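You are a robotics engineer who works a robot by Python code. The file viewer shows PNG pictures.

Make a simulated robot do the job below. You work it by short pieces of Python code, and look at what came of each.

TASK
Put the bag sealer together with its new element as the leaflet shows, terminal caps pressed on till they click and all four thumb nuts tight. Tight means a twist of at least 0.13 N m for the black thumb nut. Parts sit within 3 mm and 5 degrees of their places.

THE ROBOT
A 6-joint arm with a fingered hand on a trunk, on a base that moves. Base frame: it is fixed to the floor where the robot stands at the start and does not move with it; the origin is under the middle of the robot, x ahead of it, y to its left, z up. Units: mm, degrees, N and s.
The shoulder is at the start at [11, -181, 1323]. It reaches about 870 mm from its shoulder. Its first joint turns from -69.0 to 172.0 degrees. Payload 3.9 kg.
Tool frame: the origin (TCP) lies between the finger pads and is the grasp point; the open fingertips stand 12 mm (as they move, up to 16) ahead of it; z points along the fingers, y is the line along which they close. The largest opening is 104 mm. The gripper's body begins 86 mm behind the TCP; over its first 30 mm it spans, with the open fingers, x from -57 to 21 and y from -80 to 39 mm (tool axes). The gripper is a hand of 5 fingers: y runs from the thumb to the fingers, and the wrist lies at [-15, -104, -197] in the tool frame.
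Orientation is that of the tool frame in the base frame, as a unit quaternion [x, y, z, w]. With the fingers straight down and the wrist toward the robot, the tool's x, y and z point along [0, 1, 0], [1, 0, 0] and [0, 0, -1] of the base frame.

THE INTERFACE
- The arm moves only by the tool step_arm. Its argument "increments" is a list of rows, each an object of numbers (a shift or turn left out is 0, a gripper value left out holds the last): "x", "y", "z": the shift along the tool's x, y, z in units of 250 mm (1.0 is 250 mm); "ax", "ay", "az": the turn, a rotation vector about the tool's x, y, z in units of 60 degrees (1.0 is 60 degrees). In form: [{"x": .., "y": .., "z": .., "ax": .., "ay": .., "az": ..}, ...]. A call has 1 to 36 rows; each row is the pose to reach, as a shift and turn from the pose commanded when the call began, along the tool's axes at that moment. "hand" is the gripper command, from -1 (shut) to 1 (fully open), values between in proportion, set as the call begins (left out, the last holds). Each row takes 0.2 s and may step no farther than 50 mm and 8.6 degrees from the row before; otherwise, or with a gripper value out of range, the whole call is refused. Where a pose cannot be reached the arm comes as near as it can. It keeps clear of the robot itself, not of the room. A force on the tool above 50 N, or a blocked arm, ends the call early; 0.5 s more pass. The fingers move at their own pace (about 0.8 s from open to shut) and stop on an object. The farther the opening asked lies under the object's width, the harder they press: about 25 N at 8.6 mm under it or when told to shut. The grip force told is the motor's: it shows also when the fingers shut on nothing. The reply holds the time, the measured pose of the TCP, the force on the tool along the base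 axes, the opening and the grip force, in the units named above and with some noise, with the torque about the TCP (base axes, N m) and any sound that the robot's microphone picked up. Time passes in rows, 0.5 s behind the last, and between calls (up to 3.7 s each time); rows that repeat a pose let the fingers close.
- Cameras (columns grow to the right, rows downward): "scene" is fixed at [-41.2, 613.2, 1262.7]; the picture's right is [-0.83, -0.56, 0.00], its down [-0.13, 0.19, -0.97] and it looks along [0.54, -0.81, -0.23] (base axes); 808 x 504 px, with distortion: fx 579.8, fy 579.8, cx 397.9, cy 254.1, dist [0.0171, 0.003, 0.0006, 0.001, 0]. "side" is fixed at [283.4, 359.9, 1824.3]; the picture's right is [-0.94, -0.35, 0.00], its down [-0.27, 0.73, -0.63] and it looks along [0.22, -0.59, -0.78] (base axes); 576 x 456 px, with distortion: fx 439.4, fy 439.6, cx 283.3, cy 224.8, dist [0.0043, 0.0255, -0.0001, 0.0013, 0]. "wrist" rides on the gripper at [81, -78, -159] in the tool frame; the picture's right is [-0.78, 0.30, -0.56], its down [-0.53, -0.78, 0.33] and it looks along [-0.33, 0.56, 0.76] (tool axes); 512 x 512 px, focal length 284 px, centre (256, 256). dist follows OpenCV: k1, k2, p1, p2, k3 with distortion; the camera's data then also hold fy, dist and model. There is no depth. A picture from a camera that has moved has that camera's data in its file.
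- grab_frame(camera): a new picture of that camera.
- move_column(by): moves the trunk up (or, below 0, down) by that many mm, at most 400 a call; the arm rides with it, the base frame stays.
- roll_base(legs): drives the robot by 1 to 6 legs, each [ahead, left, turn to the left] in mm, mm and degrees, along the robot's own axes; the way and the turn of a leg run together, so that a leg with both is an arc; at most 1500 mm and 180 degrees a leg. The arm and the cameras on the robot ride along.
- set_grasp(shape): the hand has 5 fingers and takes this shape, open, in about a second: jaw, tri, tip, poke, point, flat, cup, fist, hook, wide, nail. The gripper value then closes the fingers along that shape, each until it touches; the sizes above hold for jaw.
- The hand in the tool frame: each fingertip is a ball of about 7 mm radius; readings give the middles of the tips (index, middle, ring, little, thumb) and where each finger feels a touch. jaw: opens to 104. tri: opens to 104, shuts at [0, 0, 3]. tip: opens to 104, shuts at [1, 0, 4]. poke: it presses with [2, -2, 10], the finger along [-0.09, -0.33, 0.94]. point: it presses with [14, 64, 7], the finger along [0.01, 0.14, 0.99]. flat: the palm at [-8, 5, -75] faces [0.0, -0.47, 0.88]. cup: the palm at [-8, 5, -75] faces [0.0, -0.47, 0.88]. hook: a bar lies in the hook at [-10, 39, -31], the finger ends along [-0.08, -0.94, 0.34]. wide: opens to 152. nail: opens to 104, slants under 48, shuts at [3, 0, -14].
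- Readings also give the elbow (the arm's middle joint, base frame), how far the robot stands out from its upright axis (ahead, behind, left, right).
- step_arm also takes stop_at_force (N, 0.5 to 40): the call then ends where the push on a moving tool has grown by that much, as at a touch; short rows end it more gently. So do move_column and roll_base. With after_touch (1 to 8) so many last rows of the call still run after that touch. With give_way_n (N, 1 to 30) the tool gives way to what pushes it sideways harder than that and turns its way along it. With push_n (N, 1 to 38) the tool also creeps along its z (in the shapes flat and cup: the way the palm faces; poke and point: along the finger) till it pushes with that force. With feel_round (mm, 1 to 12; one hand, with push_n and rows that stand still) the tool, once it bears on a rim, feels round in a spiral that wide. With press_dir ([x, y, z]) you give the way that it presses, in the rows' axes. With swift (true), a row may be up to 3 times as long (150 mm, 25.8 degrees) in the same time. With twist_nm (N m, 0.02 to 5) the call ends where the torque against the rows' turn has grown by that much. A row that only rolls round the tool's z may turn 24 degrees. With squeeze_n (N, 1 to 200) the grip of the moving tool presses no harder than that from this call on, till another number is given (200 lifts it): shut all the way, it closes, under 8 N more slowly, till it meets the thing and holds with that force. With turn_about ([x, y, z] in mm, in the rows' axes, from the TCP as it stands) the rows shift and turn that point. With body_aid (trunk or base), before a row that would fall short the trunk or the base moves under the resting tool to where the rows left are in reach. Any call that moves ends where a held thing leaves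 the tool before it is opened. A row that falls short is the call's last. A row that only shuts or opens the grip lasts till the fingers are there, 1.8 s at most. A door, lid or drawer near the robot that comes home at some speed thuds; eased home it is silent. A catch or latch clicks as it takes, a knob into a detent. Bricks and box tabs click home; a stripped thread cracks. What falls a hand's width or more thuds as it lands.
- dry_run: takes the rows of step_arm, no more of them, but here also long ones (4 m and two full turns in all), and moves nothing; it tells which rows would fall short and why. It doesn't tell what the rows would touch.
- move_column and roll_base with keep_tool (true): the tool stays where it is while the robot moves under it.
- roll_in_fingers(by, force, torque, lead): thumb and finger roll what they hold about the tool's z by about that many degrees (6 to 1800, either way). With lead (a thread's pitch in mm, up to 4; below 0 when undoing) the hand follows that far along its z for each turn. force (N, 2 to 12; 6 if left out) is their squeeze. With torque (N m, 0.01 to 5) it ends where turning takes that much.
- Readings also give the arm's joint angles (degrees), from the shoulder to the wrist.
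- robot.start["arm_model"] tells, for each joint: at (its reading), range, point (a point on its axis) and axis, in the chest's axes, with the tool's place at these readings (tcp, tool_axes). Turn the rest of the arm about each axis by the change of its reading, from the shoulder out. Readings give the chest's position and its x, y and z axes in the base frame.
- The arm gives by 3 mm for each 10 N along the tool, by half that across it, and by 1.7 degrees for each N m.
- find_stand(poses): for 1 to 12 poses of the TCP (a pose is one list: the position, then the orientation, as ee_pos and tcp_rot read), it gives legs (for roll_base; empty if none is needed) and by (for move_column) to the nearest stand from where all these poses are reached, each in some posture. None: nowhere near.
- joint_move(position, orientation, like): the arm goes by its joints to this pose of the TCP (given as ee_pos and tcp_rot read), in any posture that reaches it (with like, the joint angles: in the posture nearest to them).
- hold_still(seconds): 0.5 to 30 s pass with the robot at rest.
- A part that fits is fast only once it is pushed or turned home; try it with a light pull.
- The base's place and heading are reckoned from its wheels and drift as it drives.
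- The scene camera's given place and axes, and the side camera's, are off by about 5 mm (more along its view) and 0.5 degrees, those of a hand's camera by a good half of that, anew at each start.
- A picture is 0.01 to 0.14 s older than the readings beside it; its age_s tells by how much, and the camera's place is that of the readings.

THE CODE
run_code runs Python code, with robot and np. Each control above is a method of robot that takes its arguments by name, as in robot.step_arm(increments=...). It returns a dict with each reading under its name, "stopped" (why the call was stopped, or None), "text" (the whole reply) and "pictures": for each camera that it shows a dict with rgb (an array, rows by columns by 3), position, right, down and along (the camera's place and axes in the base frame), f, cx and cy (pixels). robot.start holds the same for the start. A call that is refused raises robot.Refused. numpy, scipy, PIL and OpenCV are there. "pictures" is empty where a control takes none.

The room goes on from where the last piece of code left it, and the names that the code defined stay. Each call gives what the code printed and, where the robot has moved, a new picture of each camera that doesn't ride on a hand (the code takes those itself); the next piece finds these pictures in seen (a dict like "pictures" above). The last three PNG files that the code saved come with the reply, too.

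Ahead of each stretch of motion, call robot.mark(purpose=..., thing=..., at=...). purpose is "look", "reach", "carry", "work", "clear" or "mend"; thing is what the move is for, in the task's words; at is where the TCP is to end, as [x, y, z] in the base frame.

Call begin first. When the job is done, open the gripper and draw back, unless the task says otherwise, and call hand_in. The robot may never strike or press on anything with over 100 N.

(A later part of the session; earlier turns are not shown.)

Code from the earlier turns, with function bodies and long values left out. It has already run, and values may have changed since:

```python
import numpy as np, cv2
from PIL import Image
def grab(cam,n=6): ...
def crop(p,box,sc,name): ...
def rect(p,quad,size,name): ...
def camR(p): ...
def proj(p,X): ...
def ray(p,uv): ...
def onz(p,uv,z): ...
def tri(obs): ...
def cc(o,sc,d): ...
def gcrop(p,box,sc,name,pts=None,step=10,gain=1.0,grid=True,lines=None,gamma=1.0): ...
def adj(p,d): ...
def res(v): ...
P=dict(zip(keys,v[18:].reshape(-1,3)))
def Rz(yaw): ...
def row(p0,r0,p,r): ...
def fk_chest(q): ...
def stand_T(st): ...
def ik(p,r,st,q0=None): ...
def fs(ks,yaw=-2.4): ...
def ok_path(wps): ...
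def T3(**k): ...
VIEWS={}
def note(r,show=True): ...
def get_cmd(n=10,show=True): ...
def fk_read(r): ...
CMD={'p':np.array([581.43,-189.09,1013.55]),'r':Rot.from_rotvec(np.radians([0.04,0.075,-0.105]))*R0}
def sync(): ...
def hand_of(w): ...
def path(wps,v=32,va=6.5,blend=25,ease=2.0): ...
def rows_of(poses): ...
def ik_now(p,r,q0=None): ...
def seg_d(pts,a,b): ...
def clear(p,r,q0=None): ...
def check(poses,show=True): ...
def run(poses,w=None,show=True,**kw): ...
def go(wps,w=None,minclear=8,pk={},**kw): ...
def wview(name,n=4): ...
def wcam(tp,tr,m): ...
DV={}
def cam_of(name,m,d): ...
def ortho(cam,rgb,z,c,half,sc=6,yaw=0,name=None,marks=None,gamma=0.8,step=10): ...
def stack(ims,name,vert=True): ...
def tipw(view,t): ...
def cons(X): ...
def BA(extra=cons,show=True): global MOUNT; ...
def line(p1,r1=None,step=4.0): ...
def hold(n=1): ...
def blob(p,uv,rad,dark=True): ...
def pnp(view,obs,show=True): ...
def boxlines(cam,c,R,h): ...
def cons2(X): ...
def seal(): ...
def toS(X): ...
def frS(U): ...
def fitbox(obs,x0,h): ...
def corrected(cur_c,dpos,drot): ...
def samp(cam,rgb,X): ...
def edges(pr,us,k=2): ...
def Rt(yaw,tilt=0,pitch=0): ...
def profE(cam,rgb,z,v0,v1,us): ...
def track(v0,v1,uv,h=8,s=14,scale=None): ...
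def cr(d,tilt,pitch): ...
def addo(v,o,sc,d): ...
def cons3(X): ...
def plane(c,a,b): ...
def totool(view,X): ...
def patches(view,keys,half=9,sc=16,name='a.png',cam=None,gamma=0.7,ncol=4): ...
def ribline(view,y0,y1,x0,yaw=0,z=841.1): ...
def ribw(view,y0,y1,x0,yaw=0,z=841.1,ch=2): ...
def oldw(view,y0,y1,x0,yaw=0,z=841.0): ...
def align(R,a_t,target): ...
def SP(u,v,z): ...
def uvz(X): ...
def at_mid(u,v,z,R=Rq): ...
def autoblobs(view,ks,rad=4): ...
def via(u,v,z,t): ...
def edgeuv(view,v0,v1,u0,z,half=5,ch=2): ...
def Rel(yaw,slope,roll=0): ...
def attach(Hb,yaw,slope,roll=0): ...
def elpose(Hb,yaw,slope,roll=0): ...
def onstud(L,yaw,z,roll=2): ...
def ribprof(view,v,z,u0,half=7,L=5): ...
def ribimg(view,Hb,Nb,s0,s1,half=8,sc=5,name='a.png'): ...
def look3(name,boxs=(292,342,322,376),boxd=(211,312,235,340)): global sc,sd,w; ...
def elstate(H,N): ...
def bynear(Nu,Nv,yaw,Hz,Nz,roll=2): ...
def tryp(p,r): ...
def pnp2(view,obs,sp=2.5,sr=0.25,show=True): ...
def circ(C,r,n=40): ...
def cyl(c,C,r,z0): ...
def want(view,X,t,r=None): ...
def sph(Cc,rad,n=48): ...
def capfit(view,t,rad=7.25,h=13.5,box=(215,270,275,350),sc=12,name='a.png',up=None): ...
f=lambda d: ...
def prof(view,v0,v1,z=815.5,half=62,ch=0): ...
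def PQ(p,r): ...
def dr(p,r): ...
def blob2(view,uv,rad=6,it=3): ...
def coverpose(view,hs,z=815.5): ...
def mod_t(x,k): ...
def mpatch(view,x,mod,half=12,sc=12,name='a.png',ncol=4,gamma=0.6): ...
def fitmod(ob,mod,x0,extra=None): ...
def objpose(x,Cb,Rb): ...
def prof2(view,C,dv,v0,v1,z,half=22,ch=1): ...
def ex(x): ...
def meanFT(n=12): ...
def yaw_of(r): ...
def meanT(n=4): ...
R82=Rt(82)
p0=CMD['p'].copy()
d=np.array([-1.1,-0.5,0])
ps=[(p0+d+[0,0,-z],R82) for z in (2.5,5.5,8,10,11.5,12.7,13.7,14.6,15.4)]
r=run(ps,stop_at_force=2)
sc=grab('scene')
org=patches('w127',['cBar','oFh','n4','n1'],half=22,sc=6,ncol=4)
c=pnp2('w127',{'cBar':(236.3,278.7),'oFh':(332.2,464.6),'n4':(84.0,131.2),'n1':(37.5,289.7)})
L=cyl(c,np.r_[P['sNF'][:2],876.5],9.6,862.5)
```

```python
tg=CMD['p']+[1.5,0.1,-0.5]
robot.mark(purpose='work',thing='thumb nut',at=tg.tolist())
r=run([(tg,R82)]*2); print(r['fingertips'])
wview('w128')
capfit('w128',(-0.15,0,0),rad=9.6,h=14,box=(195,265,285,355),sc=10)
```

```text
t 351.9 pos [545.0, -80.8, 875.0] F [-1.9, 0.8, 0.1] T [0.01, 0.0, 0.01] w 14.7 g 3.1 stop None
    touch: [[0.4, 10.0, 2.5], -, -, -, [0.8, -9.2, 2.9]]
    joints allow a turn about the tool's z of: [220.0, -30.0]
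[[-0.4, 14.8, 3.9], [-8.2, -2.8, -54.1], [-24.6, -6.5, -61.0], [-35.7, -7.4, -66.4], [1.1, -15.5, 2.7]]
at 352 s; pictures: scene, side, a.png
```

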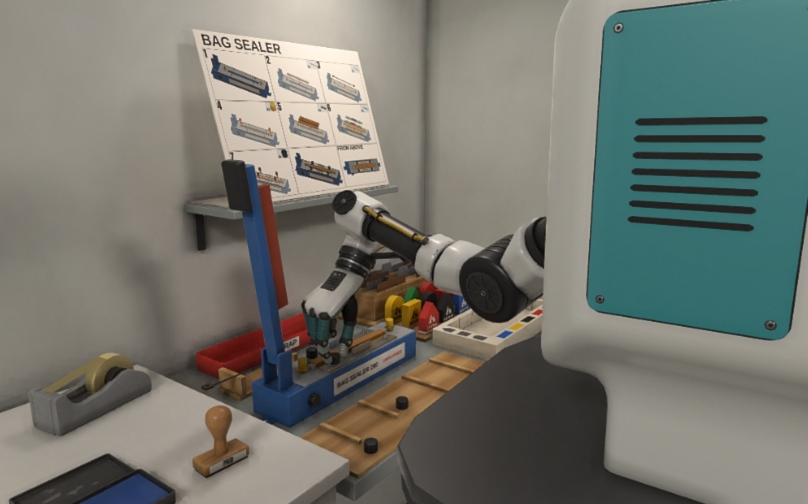

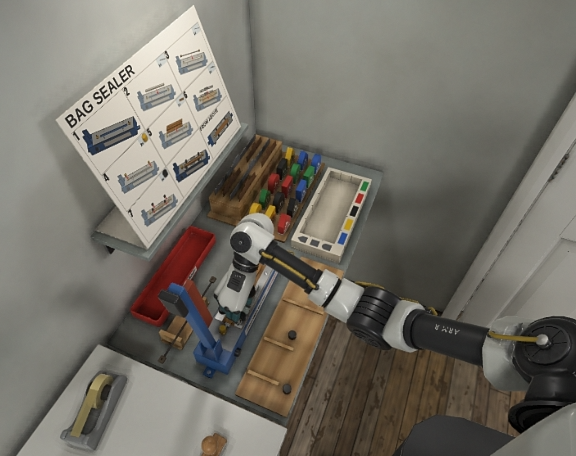

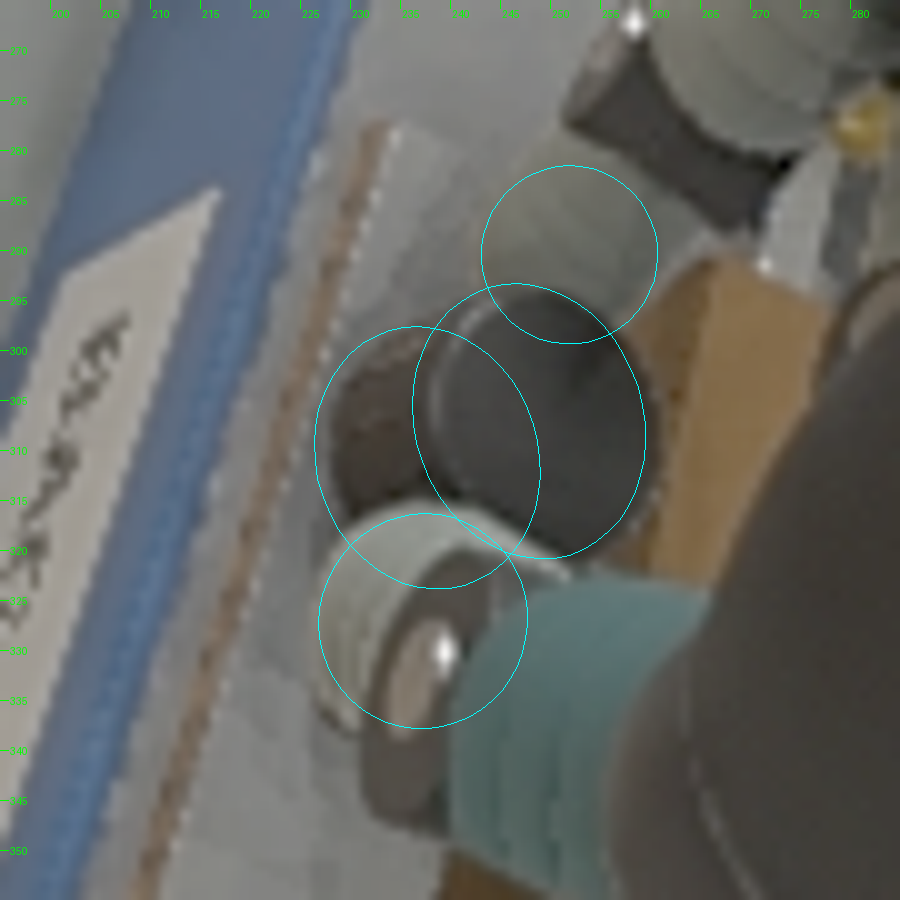

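```python
robot.mark(purpose='work',thing='thumb nut',at=(CMD['p']+[0,0,-3.2]).tolist())
r=robot.roll_in_fingers(by=1100,force=7,lead=1.05); note(r); print(r['fingertips']); sync()
wview('w129'); DV['w129']=DV['w127'].copy()
capfit('w129',(-0.15,0,0),rad=9.6,h=14,box=(195,265,285,355),sc=10)
sc=grab('scene'); gcrop(sc,(305,325,365,385),14,'b.png',gamma=0.7)
```

```text
t 401.5 pos [546.1, -80.2, 872.3] F [0.1, -0.4, -0.3] T [0.0, -0.01, 0.03] w 23.0 g 0.0 stop it turns too hard, or the strokes slip, at about 0.09 N m
    fingers rolled: 1081.0
    strokes: 25
    stopped: it turns too hard, or the strokes slip, at about 0.09 N m
[[1.1, 19.4, 4.1], [-7.8, -3.7, -47.3], [-24.6, -6.8, -55.5], [-36.2, -6.6, -61.5], [-0.2, -20.1, 3.1]]
cmd [546.16 -80.4  871.74] rot err [ 0.01  0.04 82.01] rms 0.44109162860650314
at 402 s; pictures: scene, side, a.png, b.png
```

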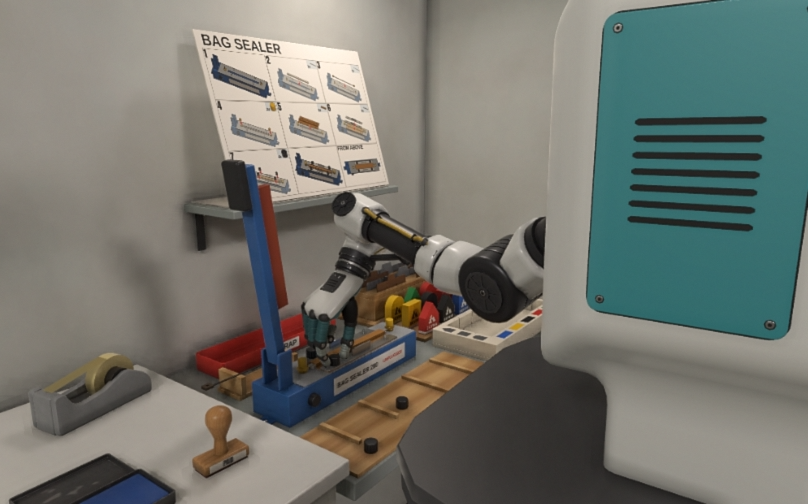

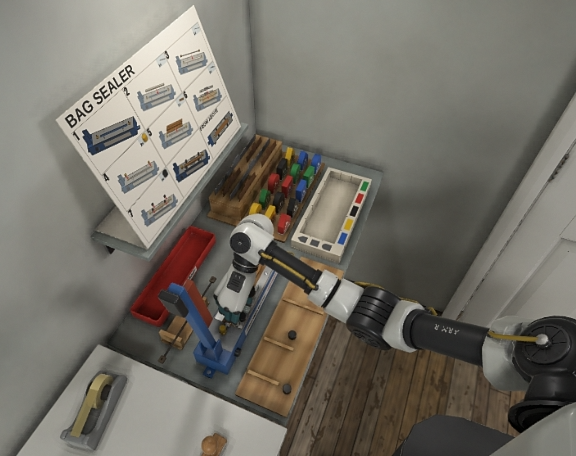

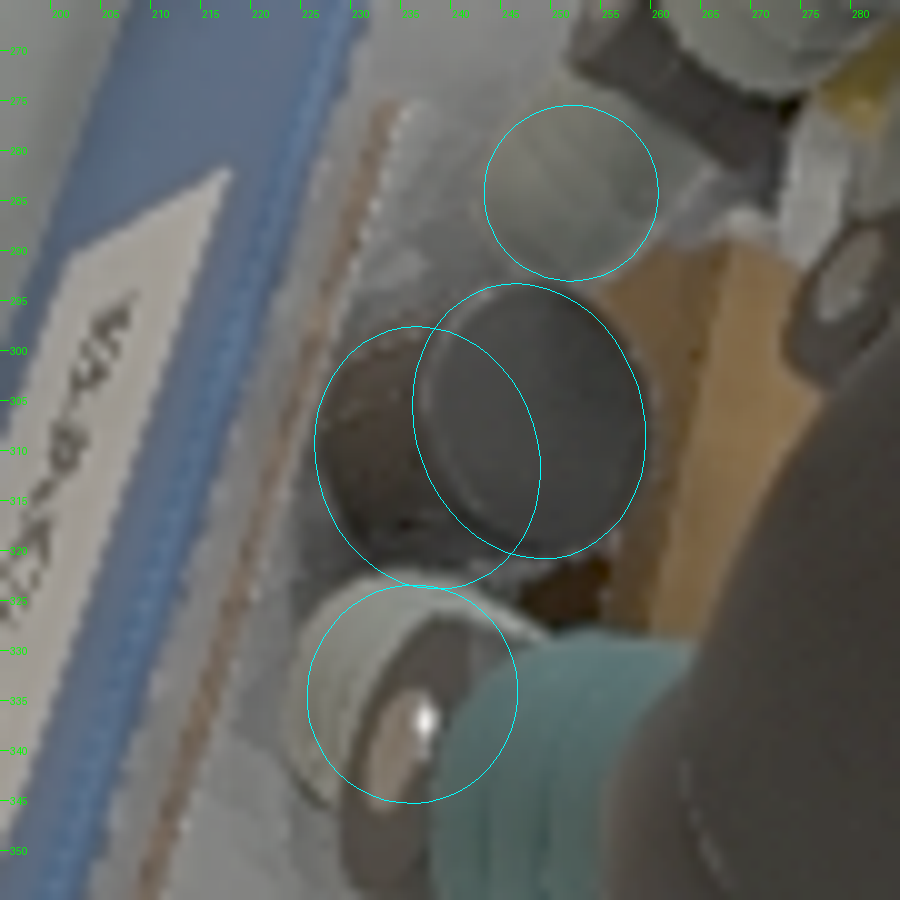

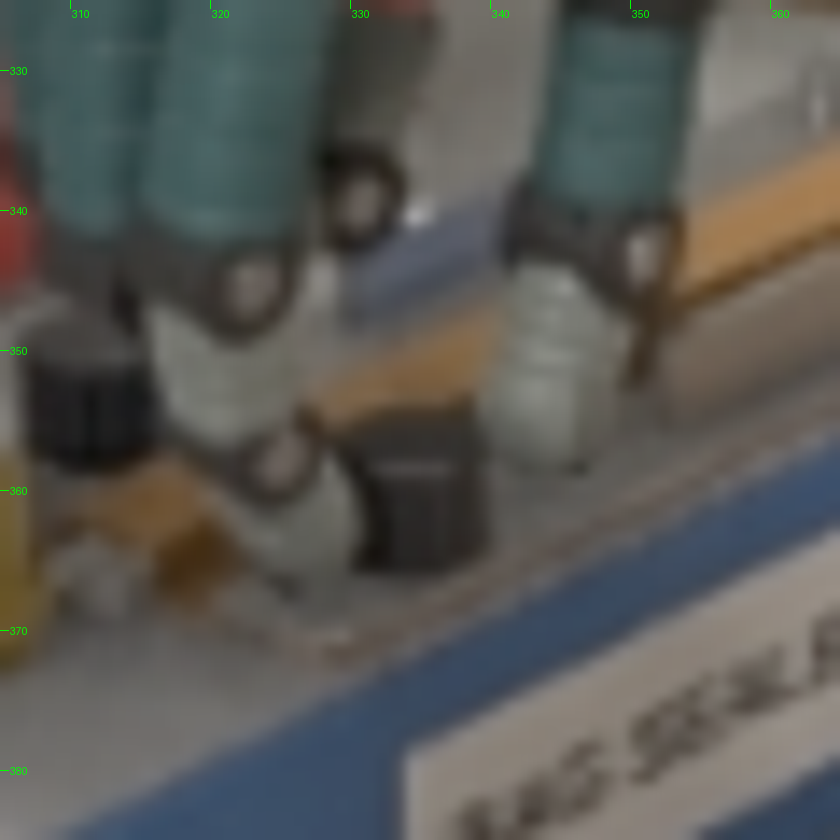

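```python
p0=CMD['p'].copy()
robot.mark(purpose='work',thing='thumb nut',at=p0.tolist())
r=run([(p0,R82)],hand=-1,squeeze_n=25)
ps=[(p0,Rt(y)) for y in np.arange(80,39,-2.0)]
r=run(ps,twist_nm=0.18); print(r['fingertips'], yaw_of(r))
meanT(3)
wview('w130')
capfit('w130',(-0.15,0,0),rad=9.6,h=14,box=(195,265,285,355),sc=10,name='b.png')
```

```text
t 402.9 pos [544.6, -79.2, 870.9] F [-2.1, 1.8, 0.1] T [0.06, -0.04, -0.03] w 10.5 g 24.8 stop None
    touch: [[-0.5, 8.2, 4.3], -, -, -, [-0.6, -10.5, 2.1]]
    joints allow a turn about the tool's z of: [220.0, -20.0]
t 409.0 pos [547.2, -72.5, 870.0] F [4.9, 7.0, -1.4] T [0.01, -0.04, -0.02] w 2.7 g 25.1 stop stopped in row 17: the held thing left the tool; the commanded pose is now the measured one
    joints allow a turn about the tool's z of: [190.0, -50.0]
    stopped in row 17: the held thing left the tool; the commanded pose is now the measured one
cmd [546.81 -74.83 869.75] rot err [ 0.54 -0.18 52.46] rms 0.418439639713081
[[2.4, 2.1, 2.5], [-8.0, -2.5, -59.0], [-24.3, -4.8, -65.2], [-36.2, -5.0, -70.3], [10.6, 8.4, -4.9]] 52.29277259659682
Tz [ 0.02 -0.01  0.  ] mean T [ 0.02 -0.03  0.  ] F [ 3.83  6.78 -1.  ]
at 411 s; pictures: scene, side, b.png
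```

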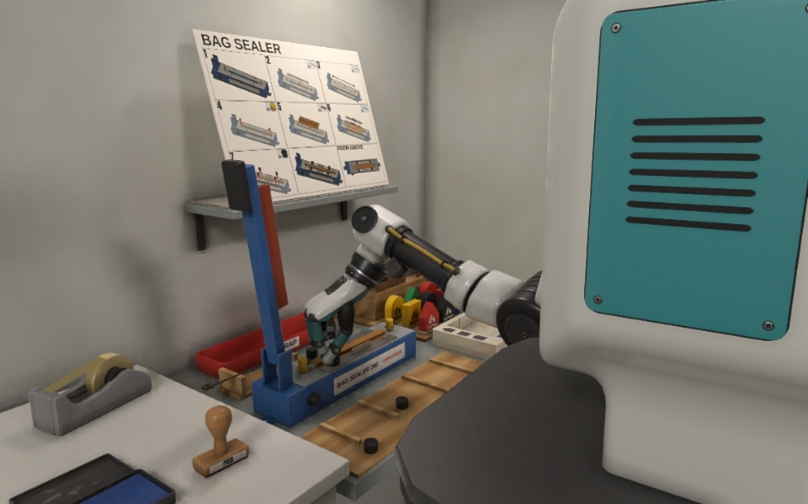

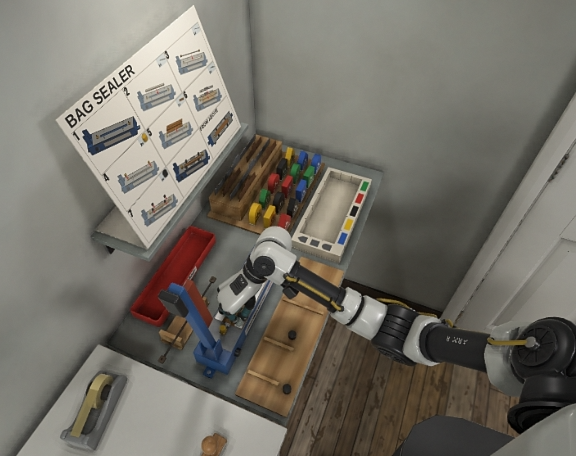

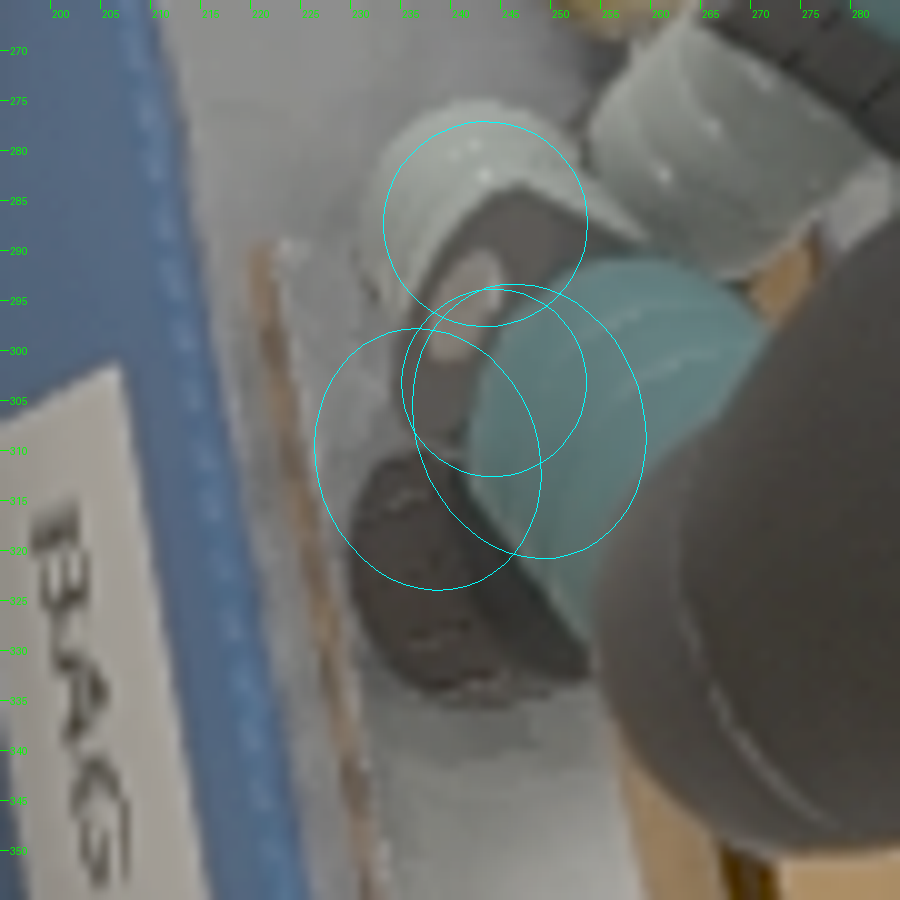

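```python
p0=CMD['p'].copy(); Rc=CMD['r']
tg=np.array([546.6,-77.0,886.0])
robot.mark(purpose='mend',thing='thumb nut',at=tg.tolist())
r=run([(p0+[0.3,0.8,3],Rc),(p0+[0.3,0.8,9],Rt(54)),(tg+[0,1,-1.5],Rt(58)),(tg,Rt(62))],hand=-1,squeeze_n=3); print(r['fingertips'])
wview('w131')
capfit('w131',(-0.15,0,0),rad=9.6,h=14,box=(195,265,285,355),sc=10,name='b.png')
```

```text
t 412.4 pos [547.2, -76.5, 885.6] F [-0.3, -0.4, 0.1] T [0.01, 0.0, -0.02] w 0.1 g 2.8 stop None
    joints allow a turn about the tool's z of: [200.0, -50.0]
[[2.0, 2.0, 3.1], [-7.9, -4.0, -53.8], [-24.6, -6.0, -61.7], [-36.1, -6.7, -67.0], [10.1, -0.2, 0.3]]
at 412 s; pictures: scene, side, b.png
```

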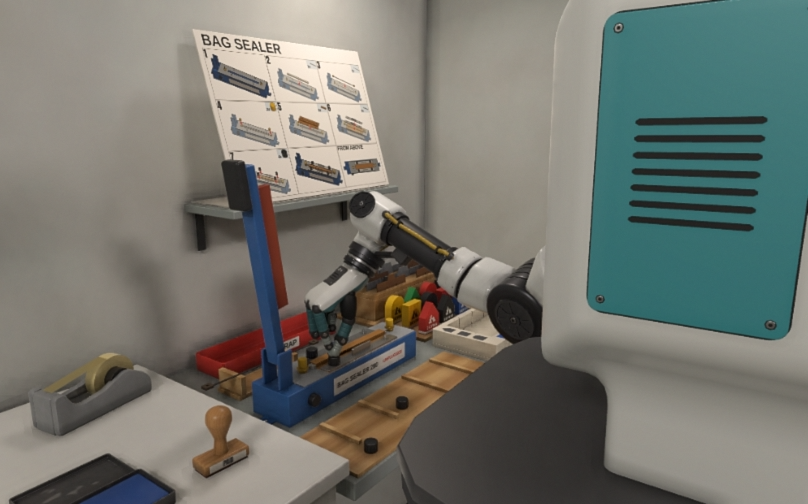

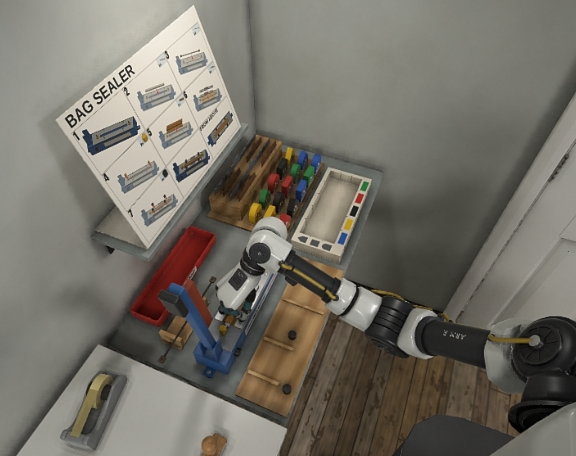

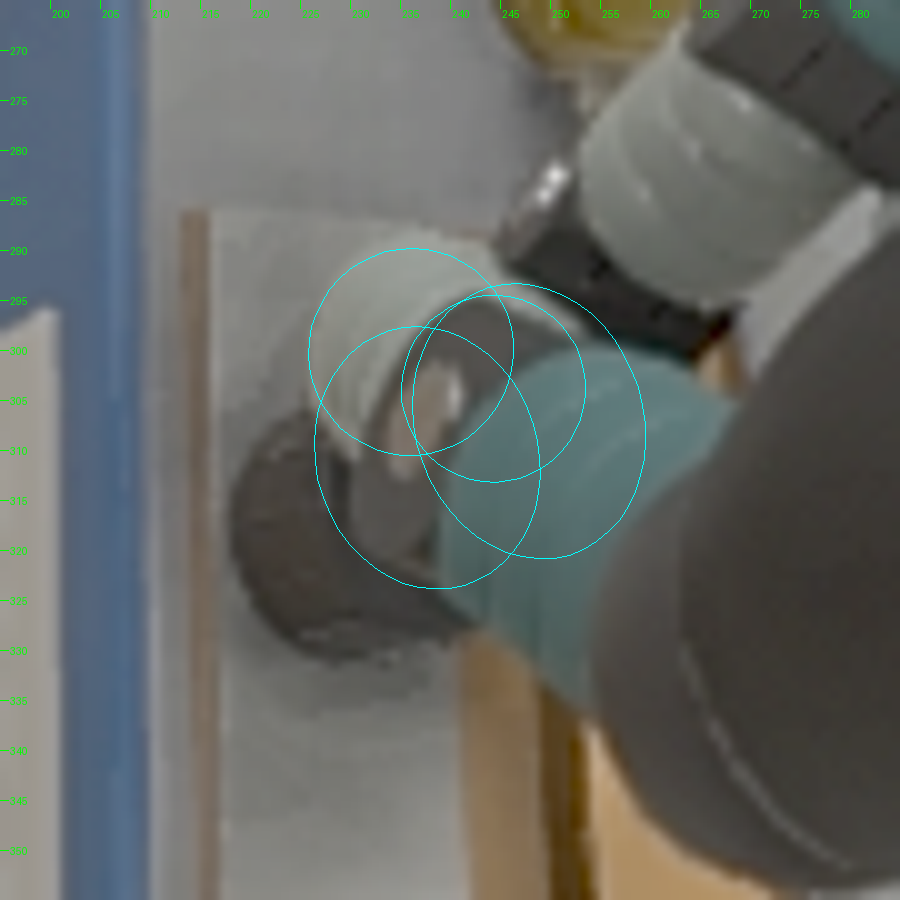

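```python
tg=np.array([546.2,-80.4,870.9])
robot.mark(purpose='mend',thing='thumb nut',at=tg.tolist())
ps=[(np.array([546.4,-78.5,886.5]),Rt(67)),(np.array([546.2,-80.2,886]),Rt(73)),(tg+[0,0,11],Rt(78)),(tg+[0,0,5],Rt(81)),(tg+[0,0,1.5],R82),(tg,R82)]
r=run(ps,w=27,stop_at_force=6); print(r['fingertips'],CMD['p'])
wview('w132'); DV['w132']=DV['w127']+np.r_[1.5,0,0,0,0,0]
capfit('w132',(-0.15,0,-1),rad=9.6,h=14,box=(195,265,285,355),sc=10,name='b.png')
org=patches('w132',['cBar','oFh','n4','n1'],half=22,sc=6,ncol=4); print(org)
```

```text
t 414.1 pos [546.3, -79.7, 870.3] F [-0.6, -0.5, 1.0] T [0.02, 0.0, 0.02] w 25.4 g 0.1 stop None
    touch: [[3.5, 22.2, 13.1], -, -, -, -]
    joints allow a turn about the tool's z of: [220.0, -20.0]
cmd [545.83 -80.37 870.99] rot err [-0.01 -0.05 81.98] rms 0.390955441505924
[[-0.2, 19.6, 4.3], [-8.5, -3.7, -47.2], [-25.1, -6.2, -54.6], [-36.1, -8.9, -62.0], [-0.1, -22.1, 2.9]] [545.83 -80.37 870.99]
{'cBar': (214, 254), 'oFh': (313, 444), 'n4': (58, 103), 'n1': (12, 264)}
at 414 s; pictures: scene, side, b.png, a.png
```

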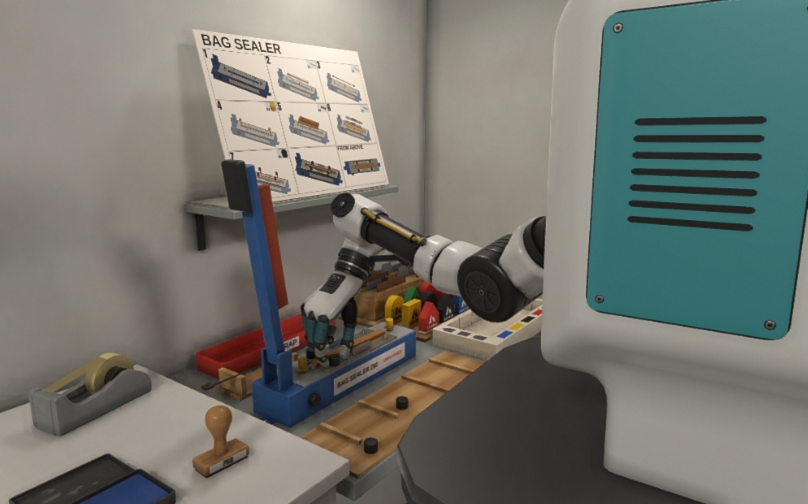

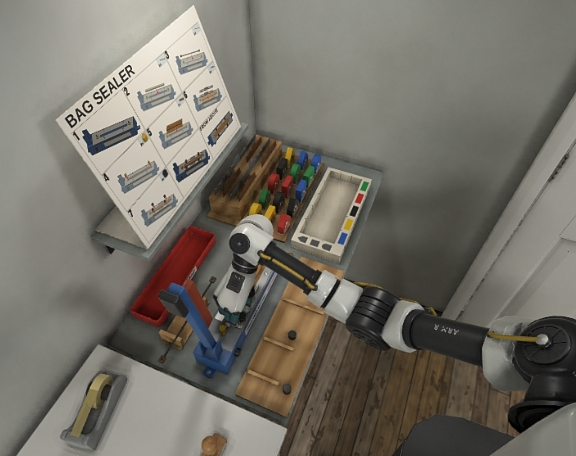

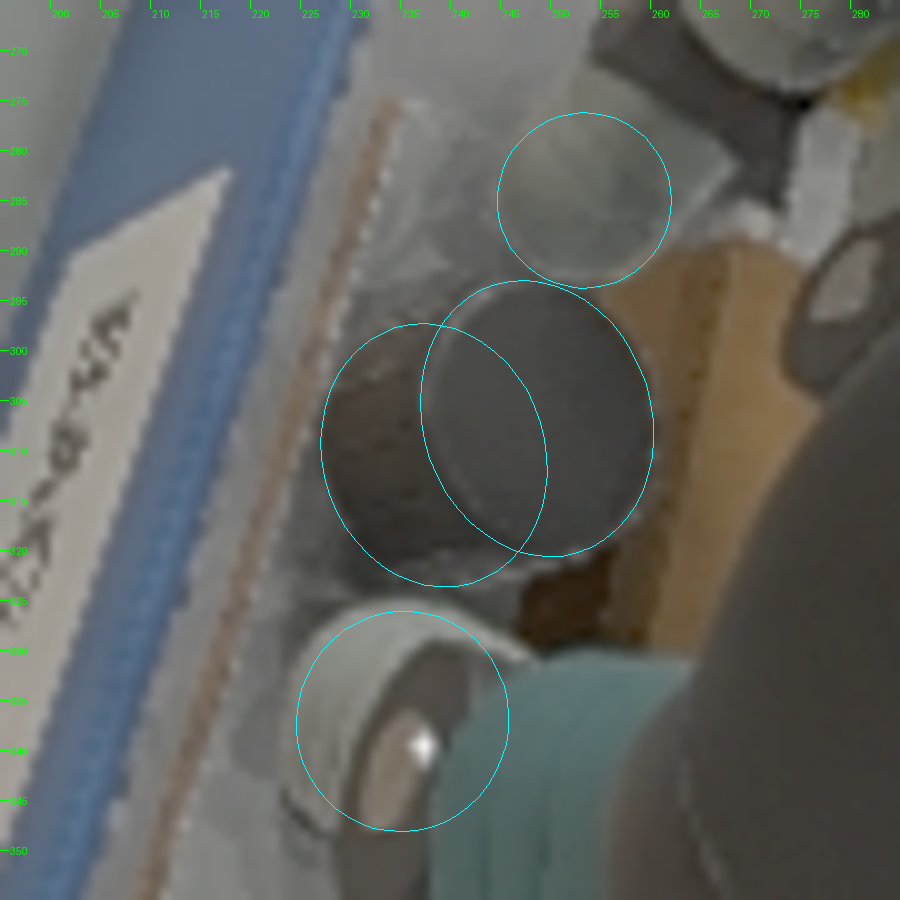

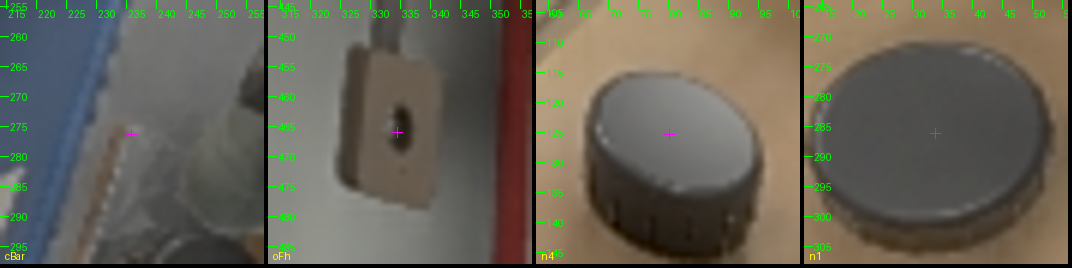

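```python
tg=CMD['p']+[0.8,0,0.1]
r=run([(tg,R82)]*4,hand=-1,squeeze_n=20); print(r['fingertips'])
wview('w133')
capfit('w133',(0.4,0,-1),rad=9.6,h=14,box=(195,265,285,355),sc=10,name='b.png')
```

```text
t 415.4 pos [546.9, -79.3, 869.7] F [-0.7, -1.2, 0.6] T [0.05, 0.0, 0.0] w 12.8 g 19.6 stop None
    mean force: [-0.09, -0.19, 2.16]
    touch: [[0.3, 9.5, 4.2], -, -, -, [0.3, -11.1, 3.0]]
    joints allow a turn about the tool's z of: [220.0, -20.0]
[[0.9, 13.1, 3.4], [-7.9, -2.4, -51.6], [-25.2, -7.4, -59.8], [-35.7, -8.0, -66.1], [-0.2, -14.7, 3.6]]
at 415 s; pictures: scene, side, b.png
```

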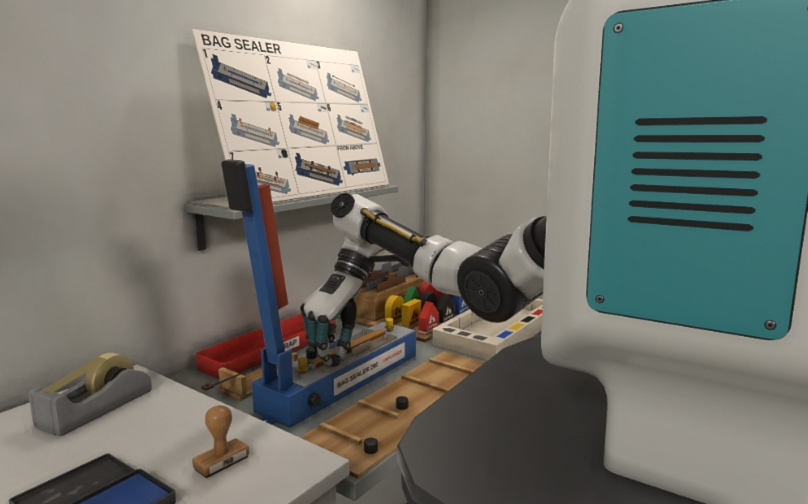

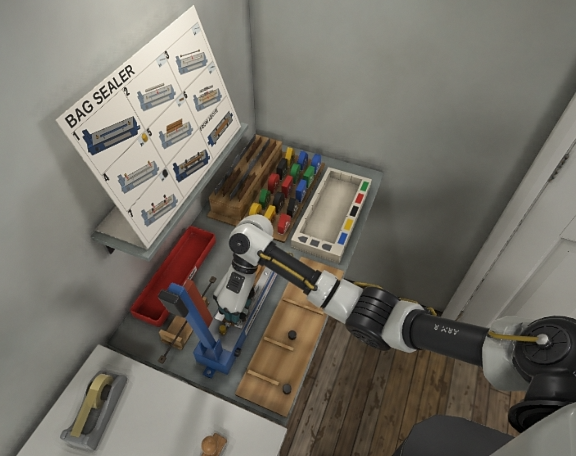

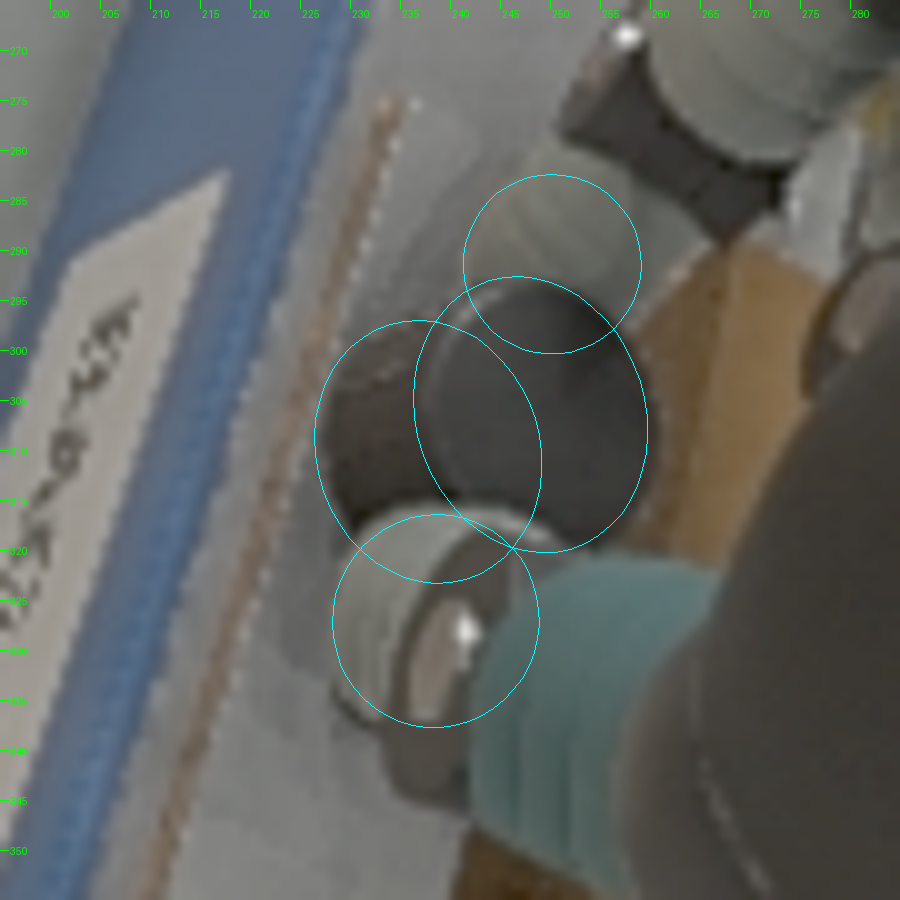

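```python
p0=CMD['p'].copy()+[0,0,0.7]
robot.mark(purpose='work',thing='thumb nut',at=p0.tolist())
ps=[(p0,Rt(y)) for y in np.arange(80,63,-2.0)]
r=run(ps,twist_nm=0.17); print(r['fingertips'], yaw_of(r))
meanT(2)
wview('w134')
capfit('w134',(0.4,0,-1),rad=9.6,h=14,box=(195,265,285,355),sc=10,name='b.png')
```

```text
t 418.7 pos [549.6, -82.3, 870.8] F [6.4, -3.8, -6.4] T [0.07, -0.06, 0.08] w 12.0 g 19.7 stop None
    touch: [[1.4, 10.4, 2.9], -, -, -, [1.9, -8.8, 2.2]]
    joints allow a turn about the tool's z of: [200.0, -40.0]
cmd [546.4  -80.52 871.58] rot err [ 0.02  0.08 64.01] rms 0.45222635873362227
[[-0.1, 14.0, 4.0], [-7.9, -2.0, -57.9], [-25.6, -3.8, -65.1], [-36.4, -5.7, -69.8], [0.7, -14.1, 2.2]] 64.09719966794913
Tz [0.06 0.03] mean T [ 0.04 -0.03  0.04] F [ 6.55 -2.52 -5.36]
at 420 s; pictures: scene, side, b.png
```

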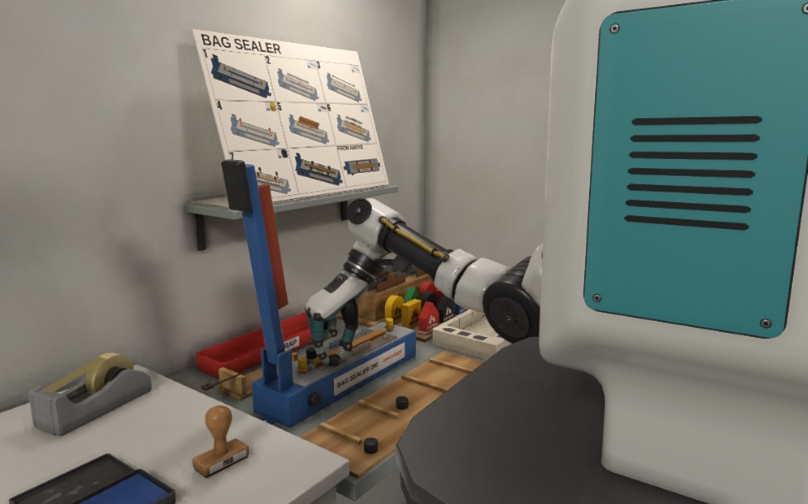

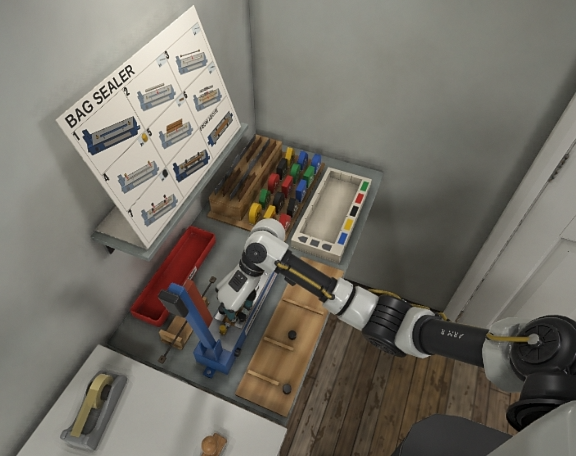

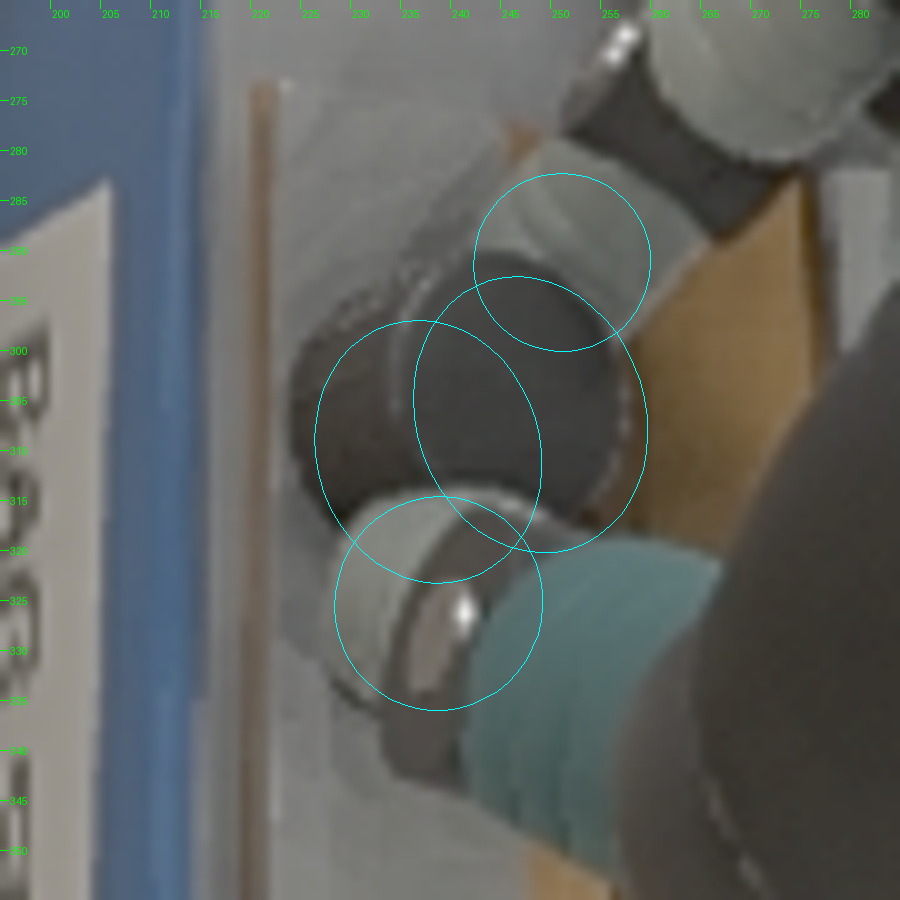

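```python
tg=np.array([546.2,-80.4,871.5]); R76=Rt(76)
robot.mark(purpose='mend',thing='thumb nut',at=tg.tolist())
r=run([(tg+[0,0,0.3],Rt(64)),(tg+[0,0,0.3],Rt(68)),(tg,Rt(73)),(tg,R76)],w=25); print(r['fingertips'])
wview('w135')
capfit('w135',(0.2,0,-0.5),rad=9.6,h=14,box=(195,265,285,355),sc=10,name='b.png')
```

```text
t 422.6 pos [546.3, -80.8, 872.3] F [0.4, 0.4, 0.4] T [-0.03, 0.03, -0.03] w 25.4 g 0.0 stop None
    joints allow a turn about the tool's z of: [220.0, -30.0]
[[-0.2, 18.6, 4.8], [-8.5, -4.5, -48.0], [-25.1, -7.0, -55.1], [-35.9, -8.1, -62.3], [0.2, -20.8, 3.7]]
at 423 s; pictures: scene, side, b.png
```

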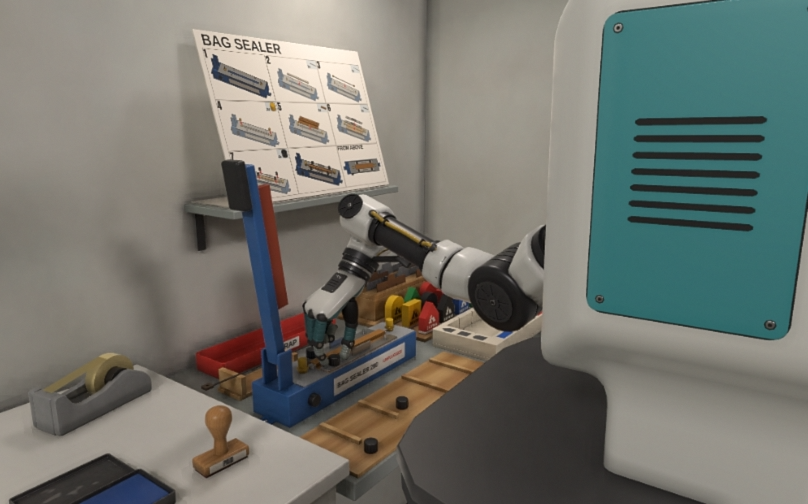

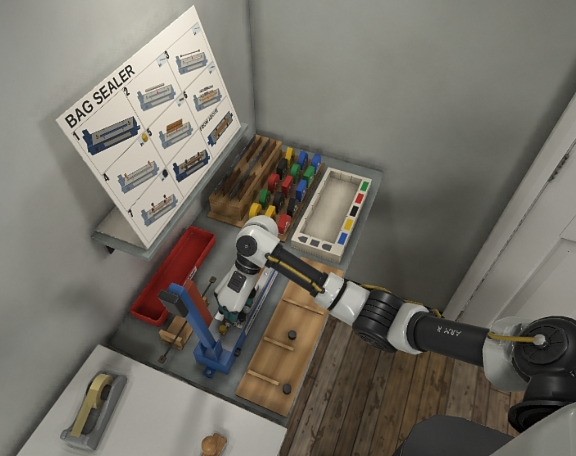

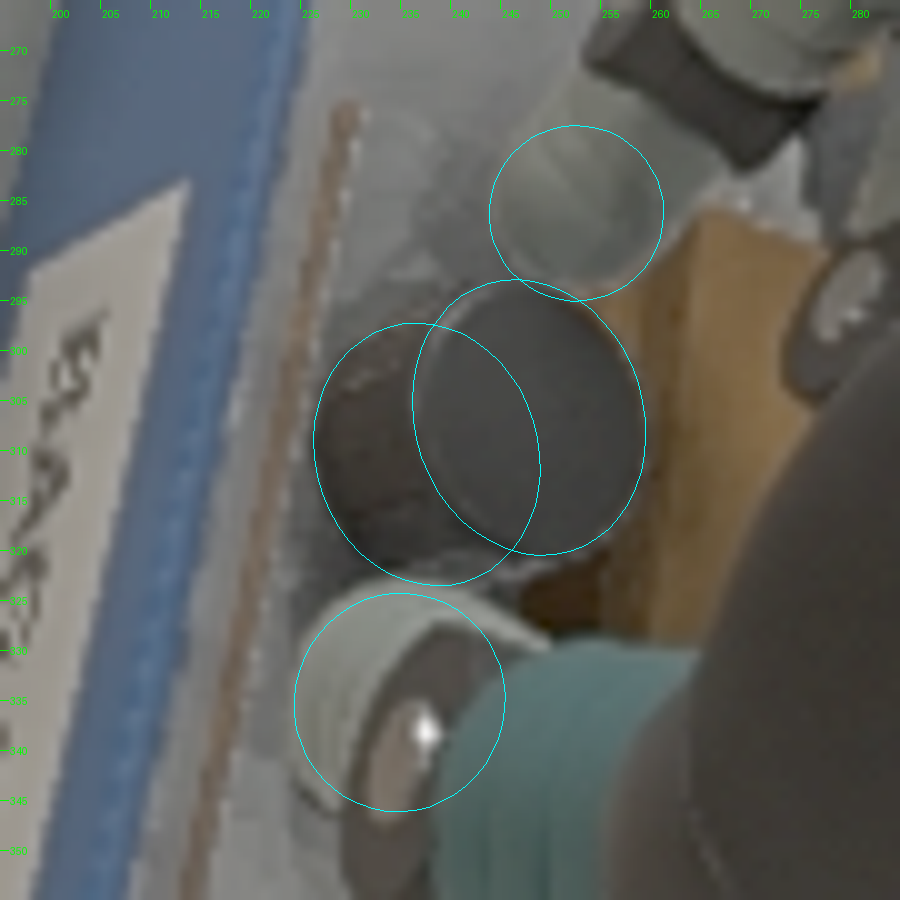

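```python
robot.mark(purpose='work',thing='thumb nut',at=CMD['p'].tolist())
r=robot.roll_in_fingers(by=180,force=12,lead=0.5); note(r); print(r['fingertips']); sync()
wview('w136')
capfit('w136',(0.2,0,-0.5),rad=9.6,h=14,box=(195,265,285,355),sc=10,name='b.png')
```

```text
t 460.7 pos [546.8, -82.9, 872.1] F [-10.9, 0.4, 10.6] T [0.09, -0.06, 0.05] w 20.5 g 0.1 stop None
    mean force: [-5.72, -7.18, 6.68]
    touch: [[3.2, 15.9, 9.4], -, -, -, -]
    fingers rolled: 180.0
    strokes: 6
[[1.6, 13.4, 3.1], [-8.7, -3.3, -46.9], [-24.9, -7.1, -56.9], [-35.7, -8.0, -60.7], [-0.2, -19.2, 3.2]]
cmd [549.57 -83.04 869.94] rot err [ 0.34 -0.69 -1.97] rms 0.5018632416222243
at 461 s; pictures: scene, side, b.png
```

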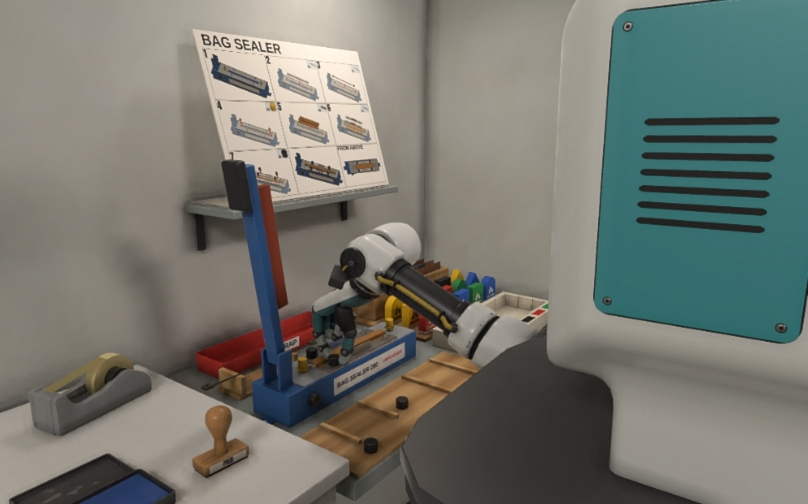

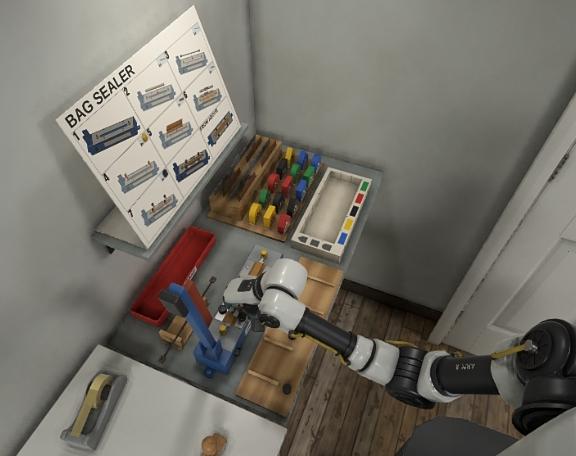

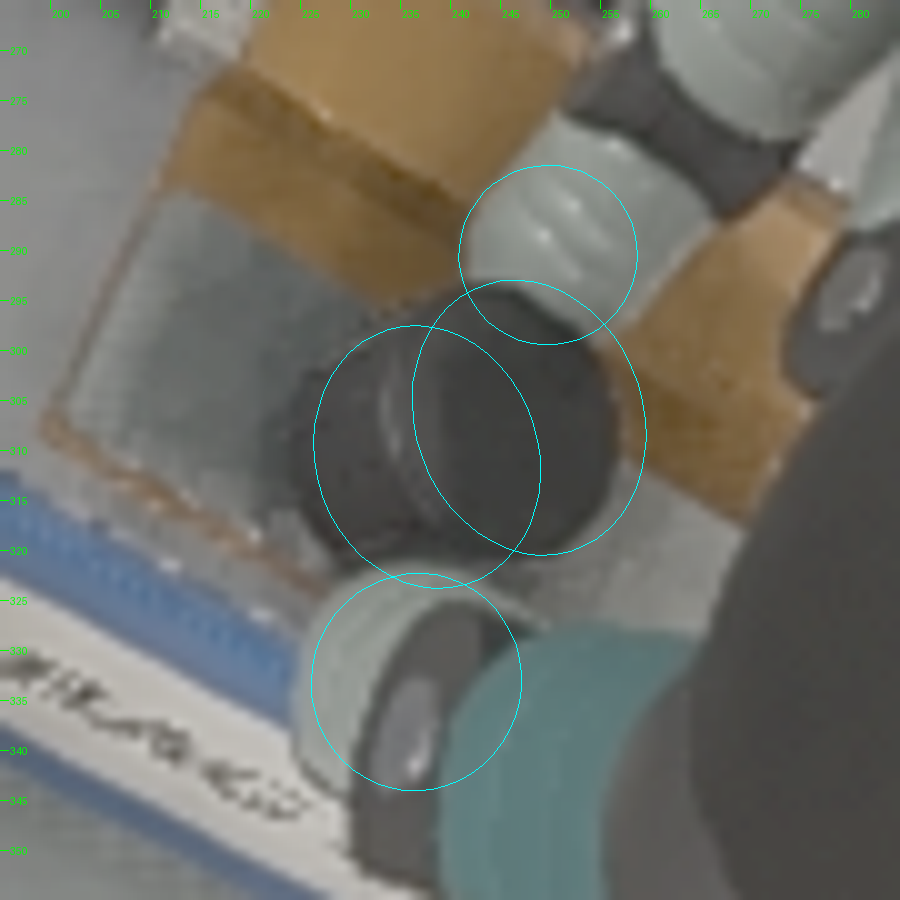

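```python
print(r['text'])
p0=CMD['p'].copy(); Rc=CMD['r']; tg=np.array([546.3,-80.5,871.6])
ps=[(p0+[-2,1,4],Rc),(tg+[0,0,9],Rt(1))]+[(tg+[0,0,z],Rt(y)) for z,y in zip([12,13,13,13,13,13,12,10,7,4,1.5,0],[7,15,23,31,39,47,55,62,68,72,75,76])]
check(ps)
robot.mark(purpose='mend',thing='thumb nut',at=tg.tolist())
r=run(ps,w=26,stop_at_force=15); print(r['fingertips'])
wview('w137')
capfit('w137',(0.3,0,-0.3),rad=9.6,h=14,box=(195,265,285,355),sc=10,name='b.png')
Image.fromarray(VIEWS['w137']['rgb']).resize((1024,1024),Image.BICUBIC).save('a.png')
```

```text
time_s: 460.7
ee_pos: [546.8, -82.9, 872.1]
tcp_rot: [0.719, 0.695, 0.007, 0.003]
wrist_force: [-10.9, 0.4, 10.6]
mean force: [-5.72, -7.18, 6.68]
torque: [0.09, -0.06, 0.05]
width: 20.5
gripper_force: 0.1
shape: tip
fingertips: [[1.6, 13.4, 3.1], [-8.7, -3.3, -46.9], [-24.9, -7.1, -56.9], [-35.7, -8.0, -60.7], [-0.2, -19.2, 3.2]]
touch: [[3.2, 15.9, 9.4], -, -, -, -]
joint angles: [20.3, 9.3, 0.0, 94.2, 8.1, -75.8, 2.6]
elbow: [151.4, -30.6, 975.4]
trunk travel left (down, up): [-376.0, 82.0]
robot x, y, heading: [0.2, 205.1, -0.1]
stands out: [589.0, 284.0, 284.0, 351.0]
chest position: [-26.9, 203.4, 1272.6]
chest axes: [[0.9999, -0.0013, -0.0168], [0.0013, 1.0, 0.0018], [0.0168, -0.0018, 0.9999]]
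fingers rolled: 180.0
strokes: 6
14 rows {'lever': ('kn', 35), 'shelf': ('hous', 123)} q [ 42.  19.   0.  63.  52. -99. -77.] elbow [ 238.  -82. 1055.] every row is in reach
t 464.8 pos [546.0, -81.1, 871.1] F [-1.1, 1.0, -0.4] T [0.02, 0.0, 0.01] w 26.0 g 0.2 stop None
    joints allow a turn about the tool's z of: [220.0, -30.0]
cmd [546.39 -80.45 871.89] rot err [-0.05  0.   76.  ] rms 0.421288505920571
[[0.1, 21.4, 4.3], [-8.7, -3.3, -46.9], [-25.1, -7.1, -55.0], [-35.7, -8.0, -60.7], [-0.9, -21.0, 3.0]]
at 465 s; pictures: scene, side, b.png, a.png
```

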